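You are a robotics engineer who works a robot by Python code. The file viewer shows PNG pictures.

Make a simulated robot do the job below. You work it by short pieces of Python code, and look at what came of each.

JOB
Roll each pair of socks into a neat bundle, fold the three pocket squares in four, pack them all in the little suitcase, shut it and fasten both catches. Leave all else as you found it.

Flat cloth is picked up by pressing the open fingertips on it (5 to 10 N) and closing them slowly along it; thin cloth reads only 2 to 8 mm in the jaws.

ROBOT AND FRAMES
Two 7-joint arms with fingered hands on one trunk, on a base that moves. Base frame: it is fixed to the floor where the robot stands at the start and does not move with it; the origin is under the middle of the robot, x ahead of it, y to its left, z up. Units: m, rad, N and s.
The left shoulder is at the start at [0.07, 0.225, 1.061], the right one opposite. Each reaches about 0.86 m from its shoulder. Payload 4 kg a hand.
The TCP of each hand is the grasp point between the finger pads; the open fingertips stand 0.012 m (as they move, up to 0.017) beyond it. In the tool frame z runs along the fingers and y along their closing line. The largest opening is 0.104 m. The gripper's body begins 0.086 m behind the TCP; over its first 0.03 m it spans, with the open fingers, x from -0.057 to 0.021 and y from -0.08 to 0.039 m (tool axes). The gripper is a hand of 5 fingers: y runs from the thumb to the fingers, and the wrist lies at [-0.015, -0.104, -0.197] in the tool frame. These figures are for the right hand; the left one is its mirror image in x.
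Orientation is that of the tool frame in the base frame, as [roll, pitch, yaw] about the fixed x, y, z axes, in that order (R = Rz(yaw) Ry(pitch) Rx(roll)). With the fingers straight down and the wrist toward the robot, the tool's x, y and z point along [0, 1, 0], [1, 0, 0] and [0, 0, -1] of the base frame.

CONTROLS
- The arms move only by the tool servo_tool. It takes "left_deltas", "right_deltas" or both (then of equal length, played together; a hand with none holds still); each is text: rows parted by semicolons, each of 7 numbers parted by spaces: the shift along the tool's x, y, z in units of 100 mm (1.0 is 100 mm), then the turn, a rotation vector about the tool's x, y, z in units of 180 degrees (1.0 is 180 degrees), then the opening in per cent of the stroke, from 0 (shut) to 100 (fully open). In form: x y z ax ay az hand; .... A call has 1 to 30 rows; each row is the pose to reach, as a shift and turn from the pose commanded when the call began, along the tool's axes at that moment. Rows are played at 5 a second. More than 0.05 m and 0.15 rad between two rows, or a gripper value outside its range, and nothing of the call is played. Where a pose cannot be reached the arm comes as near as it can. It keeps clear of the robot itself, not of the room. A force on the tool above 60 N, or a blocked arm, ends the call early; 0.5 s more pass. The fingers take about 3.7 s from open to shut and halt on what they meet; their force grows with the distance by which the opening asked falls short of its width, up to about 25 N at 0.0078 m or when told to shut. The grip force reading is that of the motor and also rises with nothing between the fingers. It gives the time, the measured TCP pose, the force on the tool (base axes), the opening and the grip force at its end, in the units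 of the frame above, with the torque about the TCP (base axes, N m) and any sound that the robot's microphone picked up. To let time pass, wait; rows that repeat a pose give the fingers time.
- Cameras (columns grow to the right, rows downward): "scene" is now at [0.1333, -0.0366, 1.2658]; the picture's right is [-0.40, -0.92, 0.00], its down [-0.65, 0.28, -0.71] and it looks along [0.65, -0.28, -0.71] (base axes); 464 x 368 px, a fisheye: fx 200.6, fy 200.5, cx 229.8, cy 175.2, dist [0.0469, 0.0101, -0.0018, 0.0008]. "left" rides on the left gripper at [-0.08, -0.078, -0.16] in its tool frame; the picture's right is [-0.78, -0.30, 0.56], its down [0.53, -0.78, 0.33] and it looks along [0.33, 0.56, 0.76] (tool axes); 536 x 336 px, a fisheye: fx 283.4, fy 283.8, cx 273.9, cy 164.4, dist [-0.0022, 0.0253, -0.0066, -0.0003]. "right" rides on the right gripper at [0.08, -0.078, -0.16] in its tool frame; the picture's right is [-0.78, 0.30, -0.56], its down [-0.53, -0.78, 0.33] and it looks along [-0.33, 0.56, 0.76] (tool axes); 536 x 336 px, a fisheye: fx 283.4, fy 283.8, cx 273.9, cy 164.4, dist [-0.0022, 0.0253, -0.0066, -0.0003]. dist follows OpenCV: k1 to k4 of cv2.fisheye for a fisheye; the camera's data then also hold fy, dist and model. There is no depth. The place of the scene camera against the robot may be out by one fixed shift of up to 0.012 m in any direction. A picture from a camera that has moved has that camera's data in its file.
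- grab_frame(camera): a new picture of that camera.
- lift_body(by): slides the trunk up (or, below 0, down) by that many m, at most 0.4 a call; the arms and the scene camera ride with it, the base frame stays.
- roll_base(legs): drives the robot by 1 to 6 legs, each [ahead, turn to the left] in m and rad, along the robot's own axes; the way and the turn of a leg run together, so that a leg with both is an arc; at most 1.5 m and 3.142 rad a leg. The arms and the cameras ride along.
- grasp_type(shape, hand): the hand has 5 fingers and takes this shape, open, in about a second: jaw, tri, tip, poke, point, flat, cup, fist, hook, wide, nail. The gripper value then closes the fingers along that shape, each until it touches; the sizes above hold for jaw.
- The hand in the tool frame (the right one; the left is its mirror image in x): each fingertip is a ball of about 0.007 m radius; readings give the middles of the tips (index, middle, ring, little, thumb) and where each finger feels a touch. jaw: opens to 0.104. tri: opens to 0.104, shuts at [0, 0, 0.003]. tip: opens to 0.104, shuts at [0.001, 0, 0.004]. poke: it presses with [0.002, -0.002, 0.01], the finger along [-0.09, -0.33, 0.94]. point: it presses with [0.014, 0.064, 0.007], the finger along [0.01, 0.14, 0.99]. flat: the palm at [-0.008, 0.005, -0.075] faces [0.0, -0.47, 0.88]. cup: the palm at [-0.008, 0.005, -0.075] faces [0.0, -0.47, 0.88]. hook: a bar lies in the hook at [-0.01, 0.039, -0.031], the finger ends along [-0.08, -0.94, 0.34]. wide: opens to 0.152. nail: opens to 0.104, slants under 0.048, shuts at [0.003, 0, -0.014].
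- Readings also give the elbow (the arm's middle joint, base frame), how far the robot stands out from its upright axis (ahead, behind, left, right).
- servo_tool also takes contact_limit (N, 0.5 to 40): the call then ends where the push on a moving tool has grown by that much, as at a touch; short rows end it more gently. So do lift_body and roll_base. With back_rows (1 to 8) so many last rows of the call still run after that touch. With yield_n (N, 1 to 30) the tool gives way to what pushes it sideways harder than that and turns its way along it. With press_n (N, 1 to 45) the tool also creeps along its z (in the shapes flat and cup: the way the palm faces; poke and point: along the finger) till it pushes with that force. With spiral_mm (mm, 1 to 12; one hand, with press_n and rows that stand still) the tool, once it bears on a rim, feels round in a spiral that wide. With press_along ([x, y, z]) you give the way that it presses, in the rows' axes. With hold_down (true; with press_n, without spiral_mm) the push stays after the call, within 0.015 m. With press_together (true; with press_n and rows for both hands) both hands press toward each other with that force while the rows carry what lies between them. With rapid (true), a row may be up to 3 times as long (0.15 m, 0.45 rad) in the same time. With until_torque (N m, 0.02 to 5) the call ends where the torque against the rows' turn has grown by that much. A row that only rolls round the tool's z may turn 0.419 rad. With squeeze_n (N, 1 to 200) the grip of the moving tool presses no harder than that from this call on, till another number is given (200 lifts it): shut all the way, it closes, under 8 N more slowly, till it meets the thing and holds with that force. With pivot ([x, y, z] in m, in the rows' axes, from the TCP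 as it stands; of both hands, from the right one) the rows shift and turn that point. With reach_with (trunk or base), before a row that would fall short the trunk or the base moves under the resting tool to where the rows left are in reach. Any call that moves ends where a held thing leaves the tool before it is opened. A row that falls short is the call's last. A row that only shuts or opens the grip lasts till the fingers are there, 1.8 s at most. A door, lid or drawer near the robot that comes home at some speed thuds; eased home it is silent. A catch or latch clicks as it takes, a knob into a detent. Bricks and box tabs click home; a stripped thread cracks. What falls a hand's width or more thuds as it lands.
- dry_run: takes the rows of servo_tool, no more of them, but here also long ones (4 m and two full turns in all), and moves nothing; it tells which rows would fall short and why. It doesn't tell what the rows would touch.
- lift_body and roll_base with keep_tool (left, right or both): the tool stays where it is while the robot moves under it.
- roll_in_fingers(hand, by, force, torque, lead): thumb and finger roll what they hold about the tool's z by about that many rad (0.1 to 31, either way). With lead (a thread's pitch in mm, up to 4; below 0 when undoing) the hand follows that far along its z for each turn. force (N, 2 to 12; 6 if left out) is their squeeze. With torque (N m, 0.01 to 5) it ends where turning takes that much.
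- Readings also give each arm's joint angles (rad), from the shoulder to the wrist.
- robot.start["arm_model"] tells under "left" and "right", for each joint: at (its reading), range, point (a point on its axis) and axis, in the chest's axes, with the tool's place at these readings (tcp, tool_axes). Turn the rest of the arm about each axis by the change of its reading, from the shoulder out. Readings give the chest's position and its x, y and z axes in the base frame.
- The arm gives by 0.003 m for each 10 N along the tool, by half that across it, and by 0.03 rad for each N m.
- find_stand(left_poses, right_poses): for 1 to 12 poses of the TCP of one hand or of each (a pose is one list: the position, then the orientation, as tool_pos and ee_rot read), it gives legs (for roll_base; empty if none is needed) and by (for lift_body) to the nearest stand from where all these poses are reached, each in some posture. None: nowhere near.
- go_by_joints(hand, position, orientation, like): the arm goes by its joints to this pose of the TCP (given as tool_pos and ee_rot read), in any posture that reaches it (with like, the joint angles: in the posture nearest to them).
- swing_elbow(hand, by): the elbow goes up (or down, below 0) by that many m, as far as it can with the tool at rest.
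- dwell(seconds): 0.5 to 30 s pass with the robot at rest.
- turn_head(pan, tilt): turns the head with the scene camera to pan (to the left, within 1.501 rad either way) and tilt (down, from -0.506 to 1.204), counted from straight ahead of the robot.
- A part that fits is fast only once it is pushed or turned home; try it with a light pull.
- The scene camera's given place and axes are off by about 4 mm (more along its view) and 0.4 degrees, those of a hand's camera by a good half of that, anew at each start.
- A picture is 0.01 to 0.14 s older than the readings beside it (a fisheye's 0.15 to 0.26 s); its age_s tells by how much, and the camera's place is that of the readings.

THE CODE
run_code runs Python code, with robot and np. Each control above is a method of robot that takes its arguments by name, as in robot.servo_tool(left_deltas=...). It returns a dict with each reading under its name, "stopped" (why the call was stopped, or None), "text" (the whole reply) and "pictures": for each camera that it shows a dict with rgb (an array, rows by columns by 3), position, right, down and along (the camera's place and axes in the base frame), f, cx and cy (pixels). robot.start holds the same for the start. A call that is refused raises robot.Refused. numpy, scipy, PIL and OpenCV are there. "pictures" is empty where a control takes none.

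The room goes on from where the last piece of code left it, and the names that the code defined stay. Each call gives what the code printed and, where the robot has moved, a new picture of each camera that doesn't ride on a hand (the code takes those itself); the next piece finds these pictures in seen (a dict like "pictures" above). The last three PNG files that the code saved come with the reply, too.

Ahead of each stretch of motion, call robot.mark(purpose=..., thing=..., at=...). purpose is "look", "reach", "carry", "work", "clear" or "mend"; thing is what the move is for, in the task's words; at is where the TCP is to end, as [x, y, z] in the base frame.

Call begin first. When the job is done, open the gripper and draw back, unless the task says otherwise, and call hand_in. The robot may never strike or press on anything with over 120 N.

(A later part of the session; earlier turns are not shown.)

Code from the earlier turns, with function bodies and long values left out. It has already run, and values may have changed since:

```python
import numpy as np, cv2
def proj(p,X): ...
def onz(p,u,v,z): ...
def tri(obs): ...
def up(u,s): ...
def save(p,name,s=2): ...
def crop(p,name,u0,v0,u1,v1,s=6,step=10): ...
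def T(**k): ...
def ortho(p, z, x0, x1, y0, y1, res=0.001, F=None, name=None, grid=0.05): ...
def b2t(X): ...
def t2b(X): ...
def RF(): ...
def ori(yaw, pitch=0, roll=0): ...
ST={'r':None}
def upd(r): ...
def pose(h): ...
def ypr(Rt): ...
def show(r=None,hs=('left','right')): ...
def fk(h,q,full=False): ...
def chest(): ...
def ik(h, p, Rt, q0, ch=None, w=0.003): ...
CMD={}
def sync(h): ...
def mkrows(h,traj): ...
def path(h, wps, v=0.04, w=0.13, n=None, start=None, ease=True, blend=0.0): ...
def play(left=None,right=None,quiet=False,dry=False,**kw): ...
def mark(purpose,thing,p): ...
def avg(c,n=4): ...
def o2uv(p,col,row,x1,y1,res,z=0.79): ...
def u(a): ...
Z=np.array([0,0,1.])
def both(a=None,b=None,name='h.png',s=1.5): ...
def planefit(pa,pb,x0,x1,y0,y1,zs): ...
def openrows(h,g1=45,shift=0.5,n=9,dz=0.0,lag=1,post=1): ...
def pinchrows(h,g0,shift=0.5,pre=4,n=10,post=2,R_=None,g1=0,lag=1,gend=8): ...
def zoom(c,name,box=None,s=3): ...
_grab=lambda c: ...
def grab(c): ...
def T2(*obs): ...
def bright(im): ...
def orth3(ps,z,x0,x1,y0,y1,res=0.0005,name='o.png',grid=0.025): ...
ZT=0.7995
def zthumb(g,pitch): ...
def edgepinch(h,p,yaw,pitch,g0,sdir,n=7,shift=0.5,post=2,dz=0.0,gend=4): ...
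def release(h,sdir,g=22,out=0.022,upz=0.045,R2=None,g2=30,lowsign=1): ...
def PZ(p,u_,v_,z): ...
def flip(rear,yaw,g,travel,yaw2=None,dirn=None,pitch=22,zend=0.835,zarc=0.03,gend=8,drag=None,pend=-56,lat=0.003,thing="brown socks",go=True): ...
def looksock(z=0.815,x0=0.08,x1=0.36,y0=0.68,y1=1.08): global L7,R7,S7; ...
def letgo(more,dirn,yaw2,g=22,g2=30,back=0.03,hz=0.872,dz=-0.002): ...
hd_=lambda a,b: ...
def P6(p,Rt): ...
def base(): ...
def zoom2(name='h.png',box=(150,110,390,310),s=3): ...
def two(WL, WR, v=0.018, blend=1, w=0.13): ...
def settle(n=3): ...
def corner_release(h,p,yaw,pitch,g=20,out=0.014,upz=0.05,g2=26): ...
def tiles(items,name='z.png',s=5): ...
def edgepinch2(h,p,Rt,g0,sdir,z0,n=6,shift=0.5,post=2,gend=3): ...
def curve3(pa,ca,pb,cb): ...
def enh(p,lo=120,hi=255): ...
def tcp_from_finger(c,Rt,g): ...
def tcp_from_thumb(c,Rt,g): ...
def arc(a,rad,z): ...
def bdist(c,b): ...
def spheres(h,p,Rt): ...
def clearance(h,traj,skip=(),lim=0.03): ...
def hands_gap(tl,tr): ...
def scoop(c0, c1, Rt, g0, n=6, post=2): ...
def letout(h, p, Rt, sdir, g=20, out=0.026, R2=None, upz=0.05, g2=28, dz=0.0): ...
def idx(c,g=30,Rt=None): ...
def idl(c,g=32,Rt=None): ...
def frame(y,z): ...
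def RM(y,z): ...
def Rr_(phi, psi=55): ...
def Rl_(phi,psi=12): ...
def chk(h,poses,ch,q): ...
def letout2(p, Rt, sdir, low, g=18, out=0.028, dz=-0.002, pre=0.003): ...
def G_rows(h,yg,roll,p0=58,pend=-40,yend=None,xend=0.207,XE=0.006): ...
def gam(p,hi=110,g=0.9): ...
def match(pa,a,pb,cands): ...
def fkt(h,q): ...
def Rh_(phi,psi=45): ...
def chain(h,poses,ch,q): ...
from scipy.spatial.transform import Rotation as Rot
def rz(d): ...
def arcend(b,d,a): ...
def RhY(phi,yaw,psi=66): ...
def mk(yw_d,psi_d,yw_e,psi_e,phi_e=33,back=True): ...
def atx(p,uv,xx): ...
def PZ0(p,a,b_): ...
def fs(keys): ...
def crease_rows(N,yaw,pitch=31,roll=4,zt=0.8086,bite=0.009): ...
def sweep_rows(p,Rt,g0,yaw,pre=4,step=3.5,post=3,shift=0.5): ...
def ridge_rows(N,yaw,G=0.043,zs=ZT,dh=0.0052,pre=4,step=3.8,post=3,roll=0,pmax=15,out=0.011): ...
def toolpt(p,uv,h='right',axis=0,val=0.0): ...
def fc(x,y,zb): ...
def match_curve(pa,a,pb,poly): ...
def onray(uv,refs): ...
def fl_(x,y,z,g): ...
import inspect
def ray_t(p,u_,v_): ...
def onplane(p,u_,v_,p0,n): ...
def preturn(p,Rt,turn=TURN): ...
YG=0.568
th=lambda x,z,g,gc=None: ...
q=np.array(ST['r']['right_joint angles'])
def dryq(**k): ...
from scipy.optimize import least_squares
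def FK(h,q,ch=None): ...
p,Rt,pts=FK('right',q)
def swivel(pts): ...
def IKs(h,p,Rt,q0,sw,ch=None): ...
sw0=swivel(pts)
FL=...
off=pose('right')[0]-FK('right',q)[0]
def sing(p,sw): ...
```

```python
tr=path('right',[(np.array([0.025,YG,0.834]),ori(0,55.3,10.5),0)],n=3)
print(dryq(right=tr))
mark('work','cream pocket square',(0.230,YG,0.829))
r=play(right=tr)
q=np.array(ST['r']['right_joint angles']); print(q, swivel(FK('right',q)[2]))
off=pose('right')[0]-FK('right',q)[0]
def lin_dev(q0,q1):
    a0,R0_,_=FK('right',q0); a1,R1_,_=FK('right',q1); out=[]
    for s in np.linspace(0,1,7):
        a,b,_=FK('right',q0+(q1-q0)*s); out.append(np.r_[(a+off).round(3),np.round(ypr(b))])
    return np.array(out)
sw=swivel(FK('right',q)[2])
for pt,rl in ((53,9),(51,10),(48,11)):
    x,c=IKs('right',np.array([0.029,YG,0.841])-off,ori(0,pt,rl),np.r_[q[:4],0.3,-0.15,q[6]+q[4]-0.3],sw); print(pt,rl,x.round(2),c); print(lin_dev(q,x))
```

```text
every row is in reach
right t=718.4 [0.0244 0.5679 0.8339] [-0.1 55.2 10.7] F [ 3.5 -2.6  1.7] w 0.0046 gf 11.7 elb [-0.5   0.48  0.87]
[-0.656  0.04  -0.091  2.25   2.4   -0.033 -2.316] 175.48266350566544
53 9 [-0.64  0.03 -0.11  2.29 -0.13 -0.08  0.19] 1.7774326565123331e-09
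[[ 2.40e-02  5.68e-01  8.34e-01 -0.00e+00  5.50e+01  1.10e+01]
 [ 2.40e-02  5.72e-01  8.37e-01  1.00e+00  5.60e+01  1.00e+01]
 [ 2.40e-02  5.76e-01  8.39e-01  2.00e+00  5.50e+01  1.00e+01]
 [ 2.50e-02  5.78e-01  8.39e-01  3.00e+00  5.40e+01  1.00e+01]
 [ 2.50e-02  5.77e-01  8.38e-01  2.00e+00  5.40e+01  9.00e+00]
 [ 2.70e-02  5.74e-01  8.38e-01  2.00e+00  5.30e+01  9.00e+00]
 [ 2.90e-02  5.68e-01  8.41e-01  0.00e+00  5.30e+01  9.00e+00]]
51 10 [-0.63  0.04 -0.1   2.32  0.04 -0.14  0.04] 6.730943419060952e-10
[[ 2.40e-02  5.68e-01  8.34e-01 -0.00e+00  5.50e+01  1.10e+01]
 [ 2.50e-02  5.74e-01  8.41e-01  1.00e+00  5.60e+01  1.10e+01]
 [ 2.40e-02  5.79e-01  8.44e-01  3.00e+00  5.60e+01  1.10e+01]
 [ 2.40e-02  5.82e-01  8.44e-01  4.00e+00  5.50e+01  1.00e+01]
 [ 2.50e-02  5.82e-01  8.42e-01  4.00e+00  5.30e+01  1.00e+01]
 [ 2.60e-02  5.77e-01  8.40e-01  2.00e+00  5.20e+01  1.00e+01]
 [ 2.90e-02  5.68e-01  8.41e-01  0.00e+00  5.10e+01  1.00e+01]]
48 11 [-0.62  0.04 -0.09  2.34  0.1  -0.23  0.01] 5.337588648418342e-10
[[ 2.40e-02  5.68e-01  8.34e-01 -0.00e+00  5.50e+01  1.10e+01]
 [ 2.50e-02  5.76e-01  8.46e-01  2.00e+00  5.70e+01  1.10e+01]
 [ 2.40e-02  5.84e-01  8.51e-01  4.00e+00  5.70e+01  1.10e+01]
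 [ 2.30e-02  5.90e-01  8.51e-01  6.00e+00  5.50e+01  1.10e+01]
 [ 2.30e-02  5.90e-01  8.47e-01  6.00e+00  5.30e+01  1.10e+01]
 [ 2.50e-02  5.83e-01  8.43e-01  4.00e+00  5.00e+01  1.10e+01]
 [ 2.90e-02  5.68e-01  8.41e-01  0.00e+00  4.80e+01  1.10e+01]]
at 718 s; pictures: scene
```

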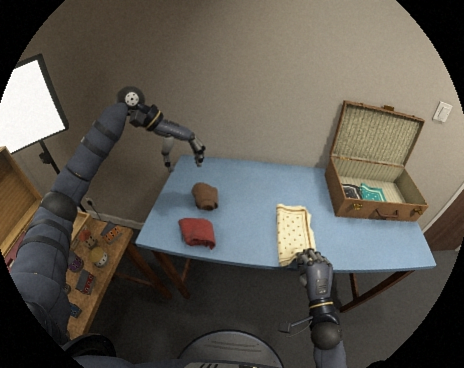

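```python
pg=np.array([0.028,YG-0.001,0.839]); Rg_=ori(0,53.6,9.6)
x,c=IKs('right',pg-off,Rg_,np.r_[q[:4],0.3,-0.1,q[6]+q[4]-0.3],sw); print(x.round(3)); print(np.array2string(lin_dev(q,x),suppress_small=True))
p6=P6(pg,Rg_); print(p6, ST['r']['right_tool_pos'],ST['r']['right_ee_rot'])
r=upd(robot.go_by_joints(hand='right',position=[float(v) for v in p6[:3]],orientation=[float(v) for v in p6[3:]],like=[float(v) for v in x]))
sync('right'); show(); print(r['stopped'],r['right_joint angles'])
settle(); pl=avg('left',3); pr=avg('right',3); both(gam(pl,230),pr)
W=[(np.array([x_,YG,z]),ori(0,pt,rl),0) for x_,z,pt,rl in [(0.044,0.858,38,14),(0.082,0.884,12,18),(0.152,0.884,-16,18),(0.205,0.859,-34,17),(0.230,0.829,-50,16)]]
tr=path('right',W,v=0.02,w=0.12,blend=1); print(dryq(right=tr))
```

```text
[-0.643  0.037 -0.099  2.283  0.057 -0.052  0.012]
[[ 0.024  0.568  0.834 -0.    55.    11.   ]
 [ 0.024  0.571  0.836  1.    55.    11.   ]
 [ 0.025  0.573  0.836  1.    55.    10.   ]
 [ 0.025  0.573  0.836  2.    54.    10.   ]
 [ 0.026  0.573  0.837  2.    54.    10.   ]
 [ 0.027  0.57   0.837  1.    54.    10.   ]
 [ 0.028  0.567  0.839  0.    54.    10.   ]]
[0.5233378387756314, 0.35191302893396903, 0.839, 2.199374285290383, -0.09912597890609764, 1.351102119876078] [0.5203, 0.354, 0.8339] [2.17, -0.106, 1.367]
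left t=721.9 [0.1622 0.9166 1.0208] [-61.2  -0.2 -10.1] F [1.3 0.4 1.8] w 0.0606 gf 0.1 elb [-0.09  1.15  1.06]
right t=721.9 [0.0282 0.5672 0.8392] [ 0.2 53.7  9.6] F [ 2.9 -2.1  1.7] w 0.0046 gf 11.9 elb [-0.5   0.48  0.87]
   right_touch [None, None, None, None, [-0.0035, -0.0303, 0.0107]]
None [-0.641, 0.038, -0.096, 2.281, 0.211, -0.051, -0.14]
every row is in reach
at 722 s; pictures: scene, h.png
```

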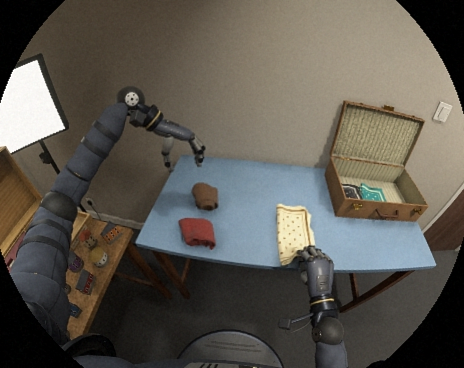

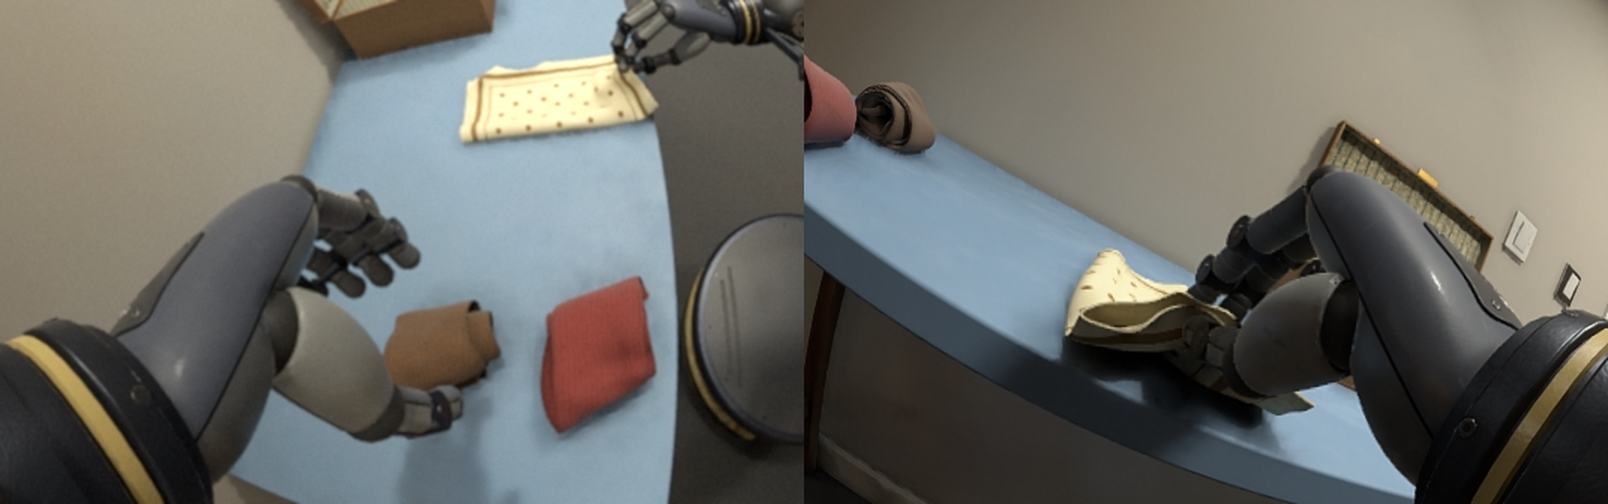

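```python
r=play(right=tr)
settle(); pl=avg('left',3); pr=avg('right',3); ps=avg('scene',3); both(gam(pl,230),pr); orth3([gam(pl,255,1.3),gam(pr,255,1.3)],ZT+0.012,0.08,0.30,0.47,0.68,res=0.0004,grid=0.01)
```

```text
right t=725.8 [0.2301 0.5667 0.8286] [  0.  -50.3  16. ] F [ 0.3 -1.7  1.3] w 0.0044 gf 11.6 elb [-0.    0.47  1.04]
at 726 s; pictures: scene, h.png, o.png
```

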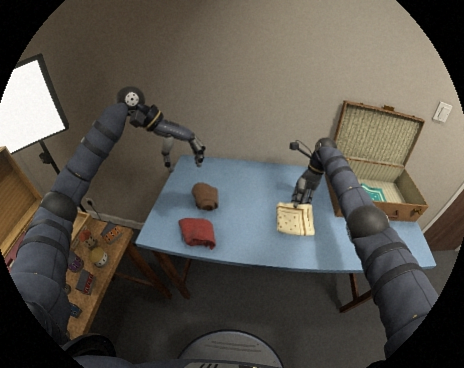

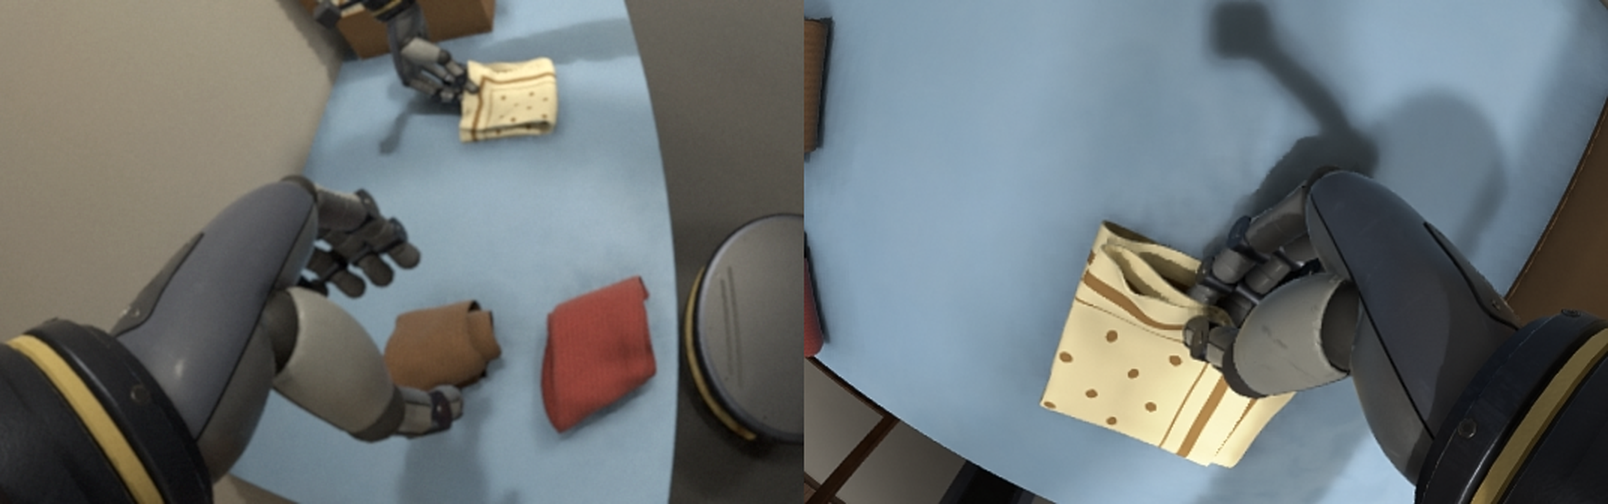

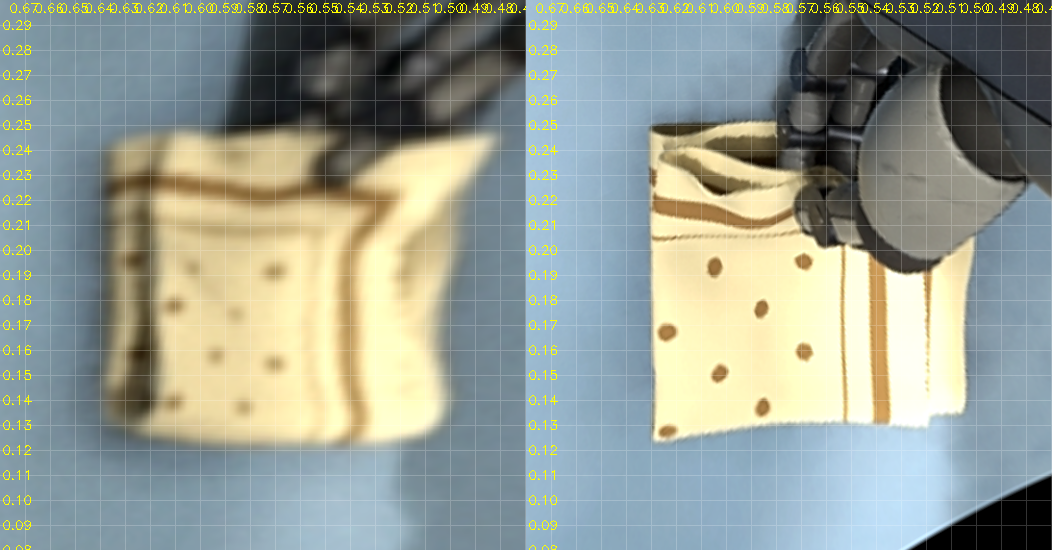

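```python
pR,RR=CMD['right'][0],CMD['right'][1]
tr=letout2(pR+[0.002,0,0],RR,0,'finger',g=20,out=0.032)
tr+= [(tr[-1][0]+[0.002,0,0.014],ori(0,-47,15),22),(tr[-1][0]+[-0.003,0,0.036],ori(0,-41,13),26),(tr[-1][0]+[-0.016,0,0.056],ori(0,-34,11),30)]
t=dryq(right=tr); print(t); print(clearance('right',tr))
if 'every row' in t:
    mark('clear','cream pocket square',tr[-1][0])
    r=play(right=tr)
    settle(); pl=avg('left',3); pr=avg('right',3); ps=avg('scene',3); both(gam(pl,230),pr); orth3([gam(pl,255,1.3),gam(pr,255,1.3),gam(ps,255,1.3)],ZT+0.012,0.08,0.30,0.47,0.68,res=0.0004,grid=0.01)
```

```text
right hand would fall short: row 6, 7 (row 6: the arm is stretched; short by 0.019 m and 0.0 rad; another posture of the arm reaches the last pose; with reach_with the robot looks for a place from which the rows are in reach)
right clear {}
{}
at 726 s; pictures: scene
```

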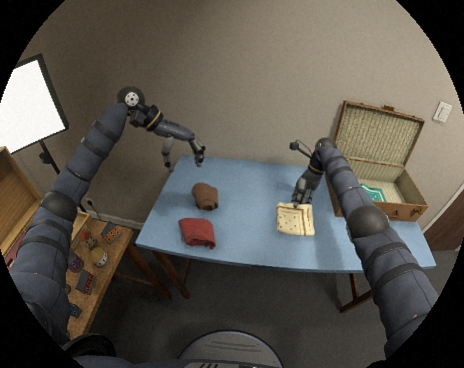

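```python
c=pR+RR.apply([0,0.007,0.004])+[0.002,0,-0.002]; print(c)
tr=[]
for g,gs,o,dz,pt in [(9,3,0.003,0,-50),(12,6,0.0035,0,-49),(18,12,0.005,0,-47),(20,20,0.010,0,-44.5),(20,20,0.019,0,-41.5),(20,20,0.034,0.001,-38),(21,21,0.041,0.014,-34),(24,24,0.040,0.036,-28),(28,28,0.030,0.056,-22)]:
    Rt=ori(0,pt,16 if dz<0.01 else 13); tr.append((tcp_from_finger(c+[o,0,dz],Rt,gs),Rt,g))
t=dryq(right=tr); print(t); print(clearance('right',tr))
if 'every row' in t:
    mark('clear','cream pocket square',tr[-1][0])
    r=play(right=tr)
    settle(); pl=avg('left',3); pr=avg('right',3); ps=avg('scene',3); both(gam(pl,230),pr); orth3([gam(pl,255,1.3),gam(pr,255,1.3),gam(ps,255,1.3)],ZT+0.012,0.08,0.30,0.47,0.68,res=0.0004,grid=0.01)
```

```text
[0.23355404 0.56910255 0.81916614]
every row is in reach
right clear {}
{}
right t=728.0 [0.2449 0.5671 0.8866] [ -0.3 -22.   12.8] F [ 0.6 -0.8  0.7] w 0.0291 gf 0.0 elb [-0.05  0.41  0.97]
at 728 s; pictures: scene, h.png, o.png
```

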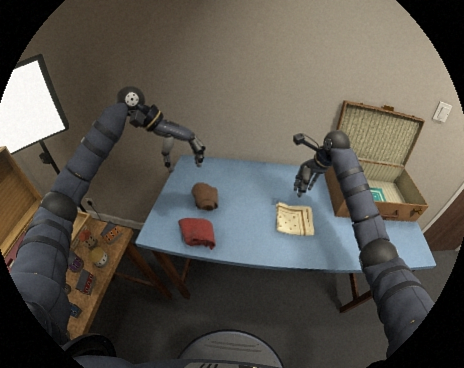

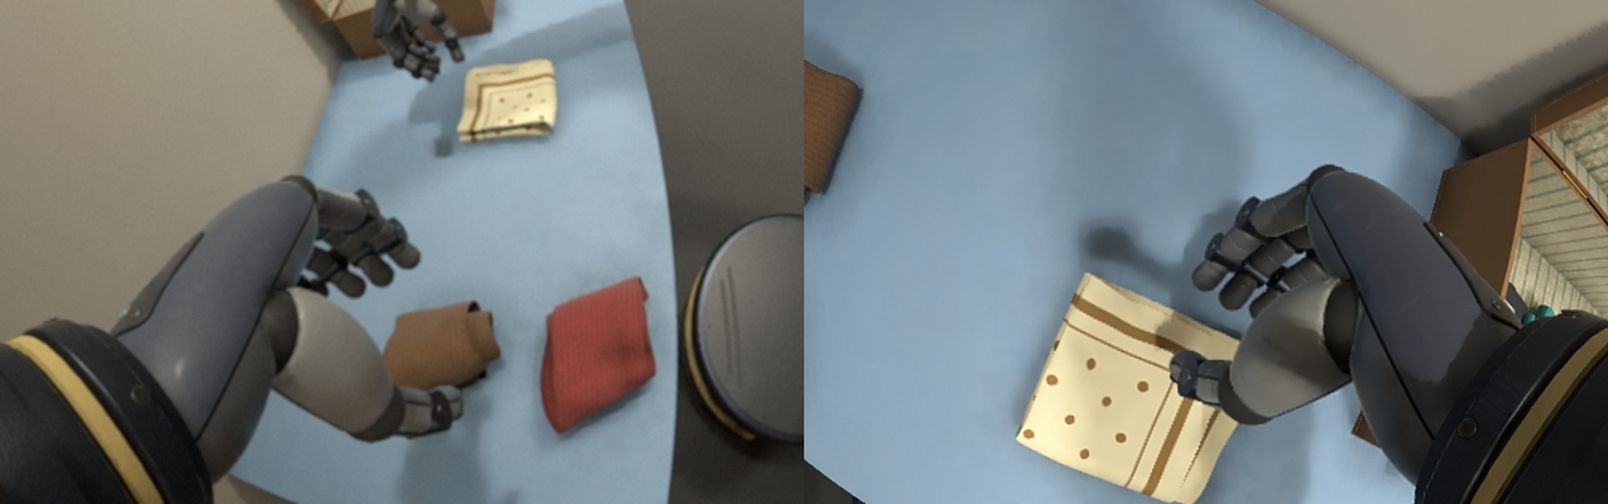

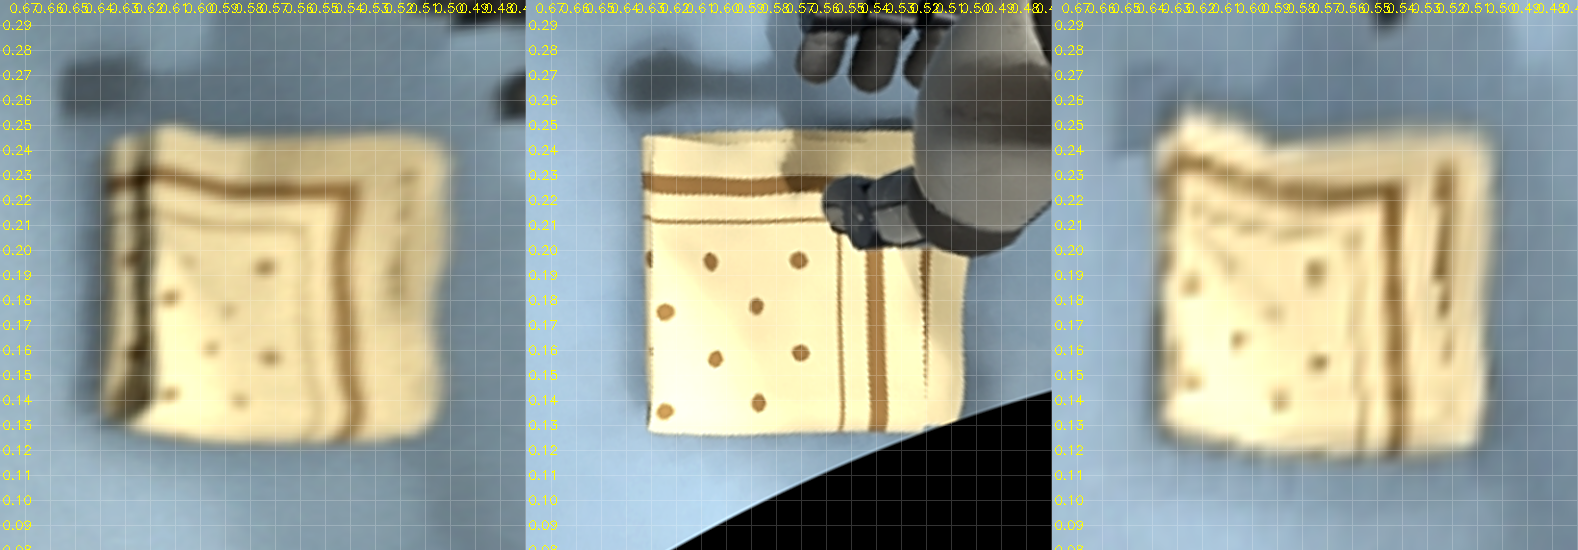

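```python
pl=avg('left',5); ps=avg('scene',5)
crop(gam(pl,200),'a.png',240,170,460,300,5,10); crop(gam(ps,190),'b.png',165,170,240,260,10,5)
orth3([pl,ps],ZT+0.03,0.0,0.34,0.78,1.02,res=0.0005,grid=0.02)
print(ST['r']['stands out'])
```

```text
[0.7, 0.27, 0.51, 0.39]
at 728 s; pictures: a.png, b.png, o.png
```

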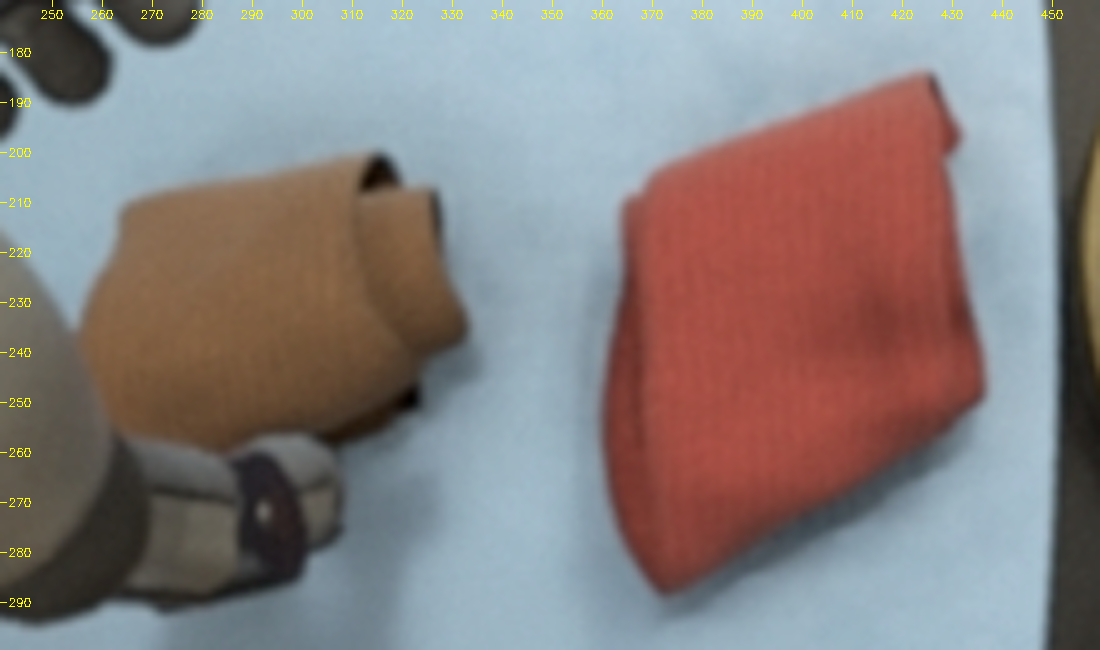

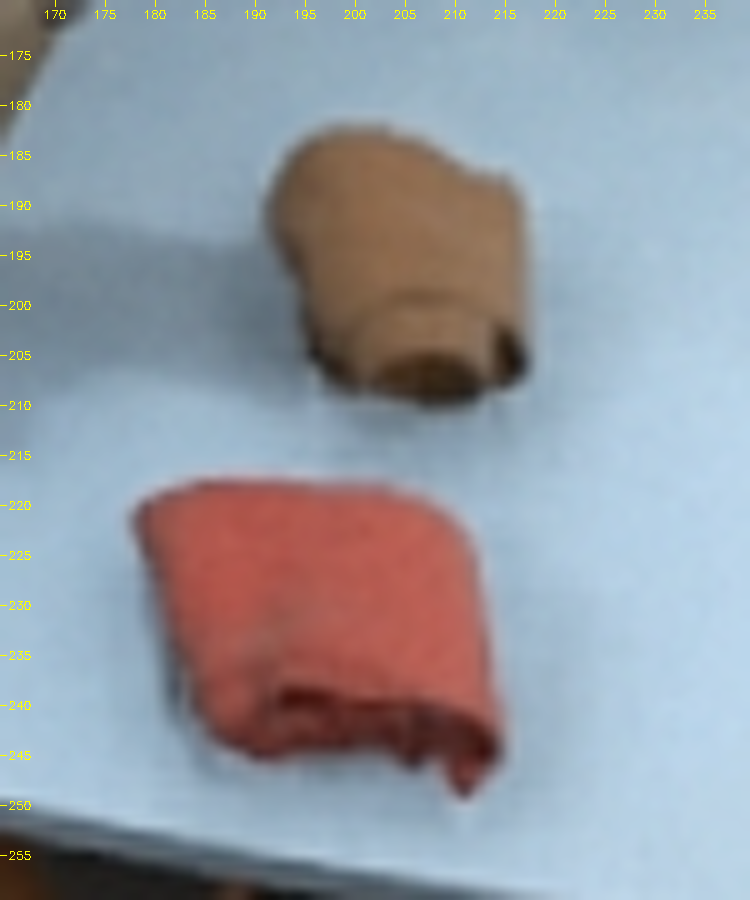

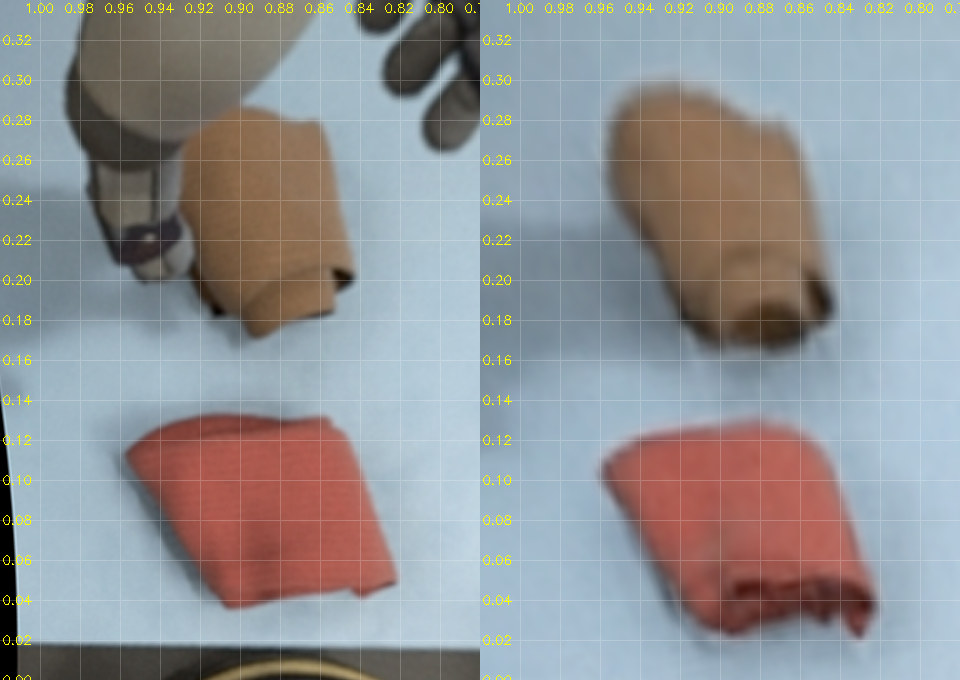

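```python
rr=ridge_rows((0.1255,0.567),0,zs=ZT+0.0015,dh=0.004)
p1,R1,g1=rr[0]; print(p1,ypr(R1),g1,len(rr))
tr=path('right',[(p1+[0.02,0,0.055],ori(0,0,3),g1),(p1+Z*0.022,R1,g1),(p1+Z*0.004,R1,g1)],v=0.018,blend=1)
RB=ori(-78,0,0); cB=np.array([0.231,0.887,0])
tl=path('left',[(cB+Z*0.90,RB,100)],n=len(tr))
t=dryq(left=tl,right=tr); print(t,len(tr)); print(clearance('right',tr),clearance('left',tl))
if 'every row' in t:
    mark('reach','cream pocket square',p1)
    r=play(left=tl,right=tr)
    settle(); pl=avg('left',3); pr=avg('right',3); both(gam(pl,200),pr)
```

```text
[0.14218456 0.567      0.81356582] [0.  5.3 0. ] 38.17307692307691 18
every row is in reach 9
right clear {}
left clear {}
{} {}
left t=730.2 [0.2307 0.8869 0.8998] [-78.1   0.1   0. ] F [1.5 0.  1.2] w 0.0977 gf 0.0 elb [-0.06  1.1   1.03]
right t=730.2 [0.1424 0.5664 0.8174] [-0.3  5.4 -0. ] F [1.1 0.4 0.6] w 0.0391 gf 0.0 elb [-0.18  0.34  0.88]
at 731 s; pictures: scene, h.png
```

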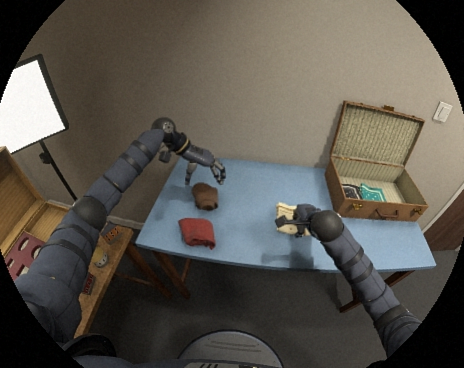

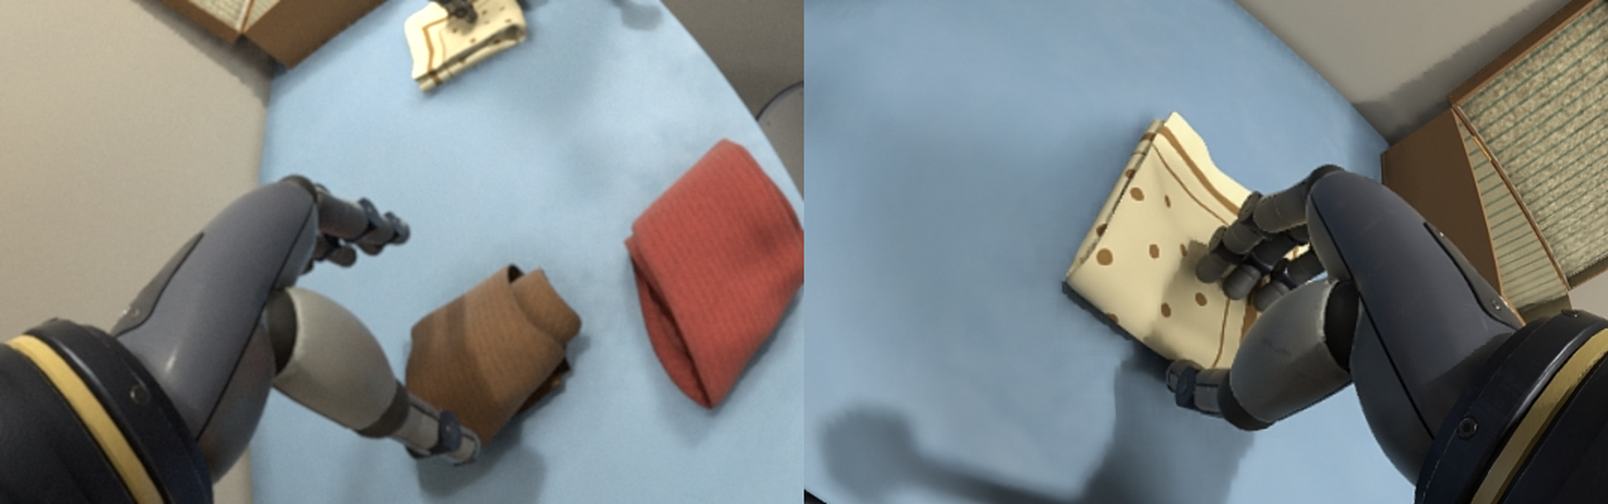

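```python
r=play(right=rr,press_n=7,squeeze_n=14); sync('right')
p,Rt=pose('right'); tips=np.array(ST['r']['right_fingertips']); print((p+Rt.apply(tips)).round(4))
settle(); pl=avg('left',3); pr=avg('right',3); both(gam(pl,200),pr); crop(pr,'a.png',160,80,340,290,4,10)
```

```text
right t=737.5 [0.1584 0.5667 0.8116] [-0.1 13.8 -0.2] F [-1.1 -1.   7.1] w 0.0116 gf 14.1 elb [-0.2   0.34  0.88]
[[0.171  0.5729 0.8112]
 [0.1716 0.5555 0.8118]
 [0.1678 0.5388 0.8135]
 [0.1655 0.5238 0.8249]
 [0.154  0.5679 0.8104]]
at 739 s; pictures: scene, h.png, a.png
```

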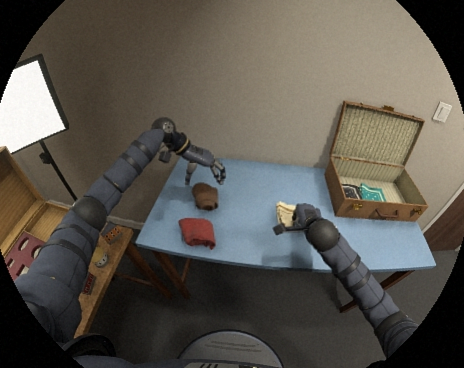

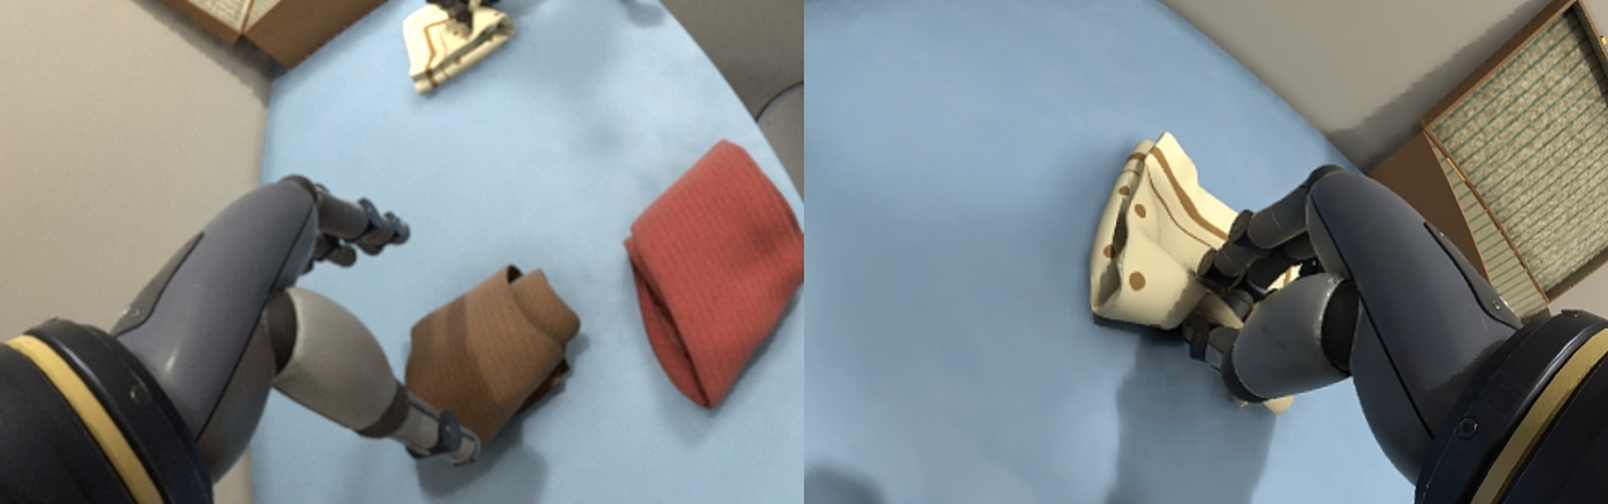

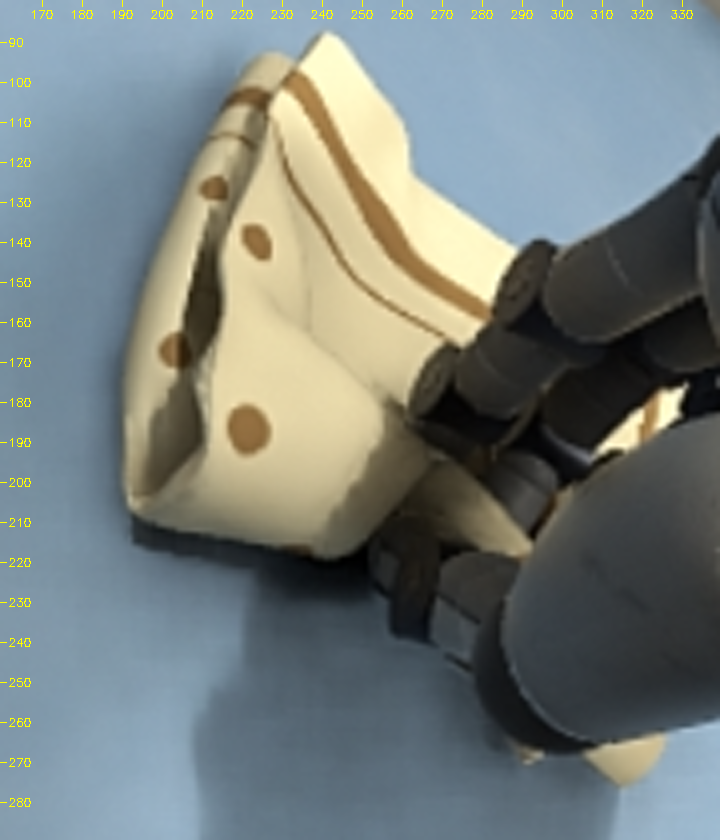

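```python
orth3([pl],ZT+0.028,0.0,0.34,0.78,1.02,res=0.0005,grid=0.02)
pR,RR=CMD['right'][0],CMD['right'][1]
tr=[(pR+Z*0.005,RR,0),(pR+[0.002,0,0.015],RR,0),(pR+[0.006,0,0.032],RR,0),(pR+[0.012,0,0.055],ori(0,12,0),0),(pR+[0.02,0,0.08],ori(0,10,0),0),(pR+[0.026,0,0.102],ori(0,8,0),0),(pR+[0.03,0,0.118],ori(0,8,0),0)]
mark('carry','cream pocket square',(0.297,0.072,0.833))
r=play(right=tr)
settle(); pl=avg('left',3); pr=avg('right',3); ps=avg('scene',3); both(gam(pl,200),pr); crop(ps,'a.png',255,160,345,250,8,10)
```

```text
right t=740.5 [0.1894 0.5657 0.9262] [-0.2  7.7  0. ] F [-0.  -0.5 -0.9] w 0.007 gf 14.1 elb [-0.11  0.37  0.92]
at 742 s; pictures: scene, o.png, h.png, a.png
```

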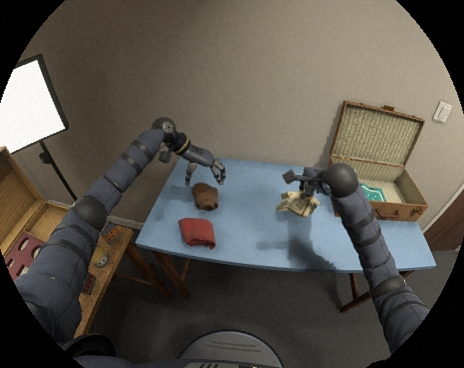

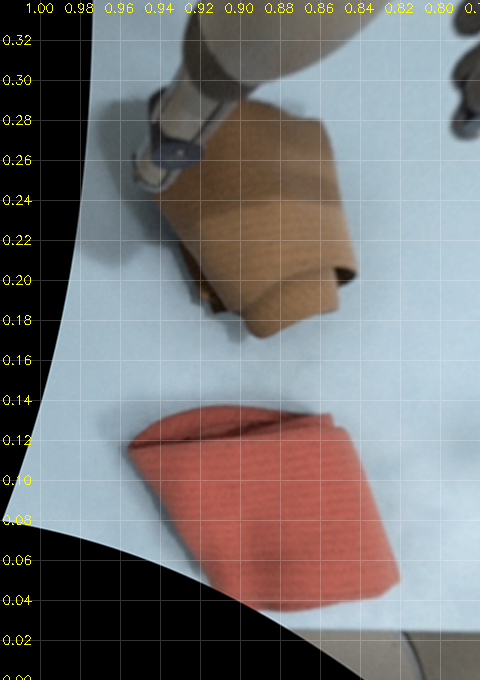

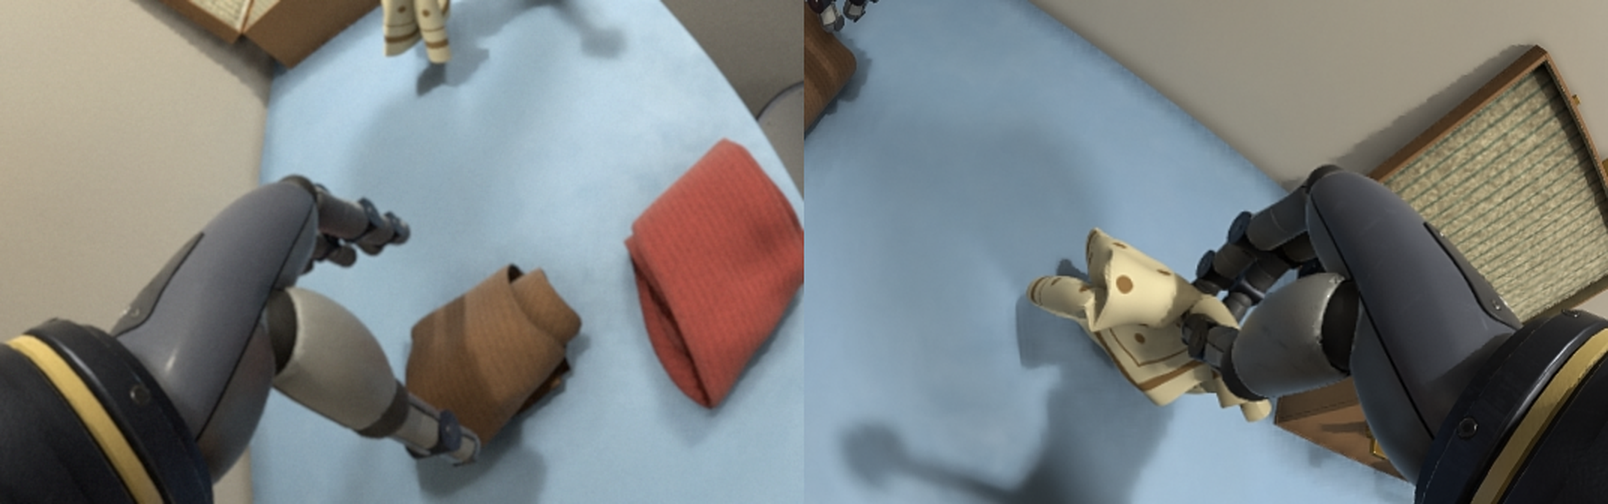

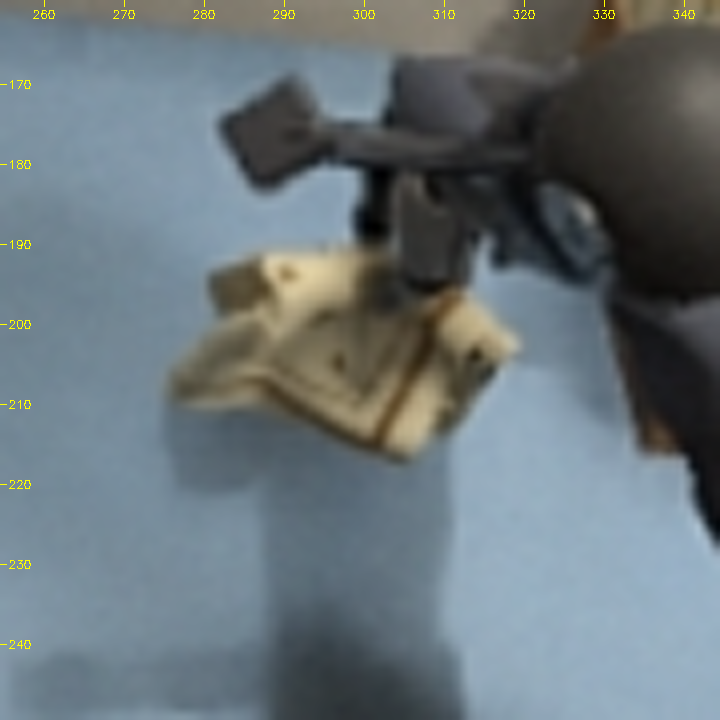

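```python
crop(gam(pr,220),'a.png',140,140,330,295,5,10); crop(gam(pl,220),'b.png',235,0,325,70,10,10)
p,Rt=pose('right'); tips=np.array(ST['r']['right_fingertips']); print(tips)
print(T2((pr,238,270),(ps,304,216.5)), T2((pr,151,194),(ps,276,208)))
```

```text
[[ 0.0053  0.0113  0.0032]
 [-0.0113  0.0106  0.0046]
 [-0.0266  0.0062  0.0004]
 [-0.0426  0.0073 -0.0126]
 [ 0.0009 -0.0049  0.0008]]
[0.174  0.5418 0.8425] [0.0055 0.0055]
[0.2077 0.6389 0.8289] [0.0017 0.0017]
[0.1739524  0.54175135 0.84254687] [0.20766176 0.63887053 0.82889597]
at 742 s; pictures: a.png, b.png
```

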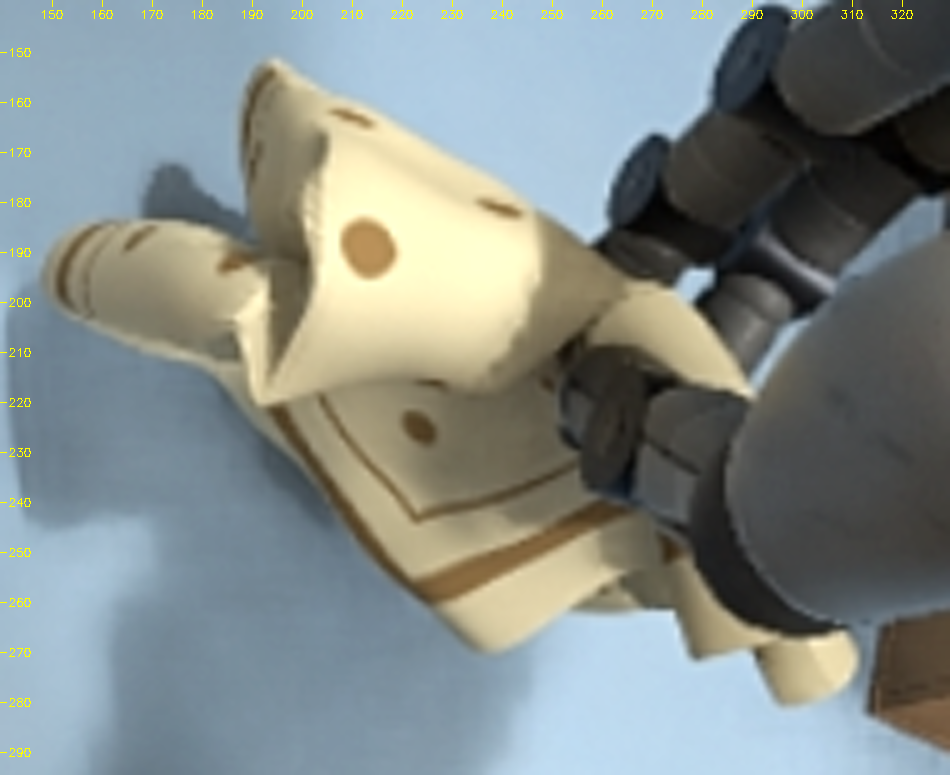

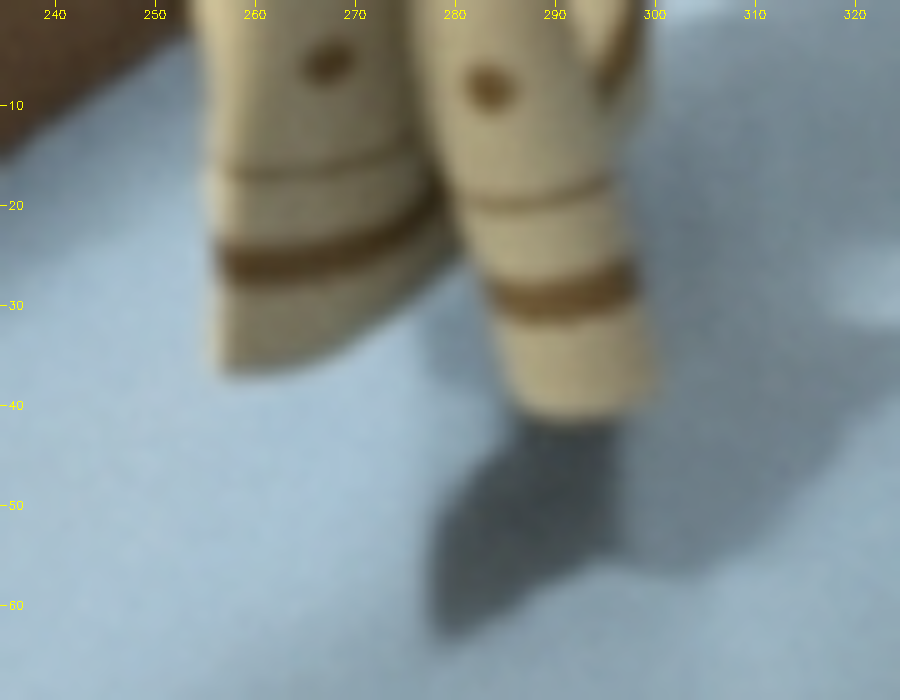

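```python
RB=ori(-76,0,0); cB=np.array([0.231,0.893,0])
tl=path('left',[(cB+Z*0.865,RB,100),(cB+Z*0.819,RB,100)],v=0.016)
tl+=[(cB+Z*0.819,RB,g) for g in np.arange(95,39,-5)]
t=dryq(left=tl); print(t,len(tl))
mark('reach','brown pair of socks',cB+Z*0.819)
r=play(left=tl,squeeze_n=6)
p,Rt=pose('left'); tips=np.array(ST['r']['left_fingertips']); print((p+Rt.apply(tips)).round(4))
settle(); pl=avg('left',3); pr=avg('right',3); ps=avg('scene',3); both(gam(pl,200),pr); crop(gam(ps,190),'a.png',165,150,245,230,9,10)
```

```text
every row is in reach 19
left t=748.5 [0.2308 0.8923 0.819 ] [-76.    0.1  -0.1] F [ 1.3 -0.5  1.6] w 0.0887 gf 5.9 elb [-0.07  1.09  0.99]
[[0.2361 0.8456 0.8134]
 [0.2536 0.8475 0.8145]
 [0.269  0.8545 0.8191]
 [0.2848 0.8576 0.8336]
 [0.2205 0.9336 0.8141]]
at 749 s; pictures: scene, h.png, a.png
```

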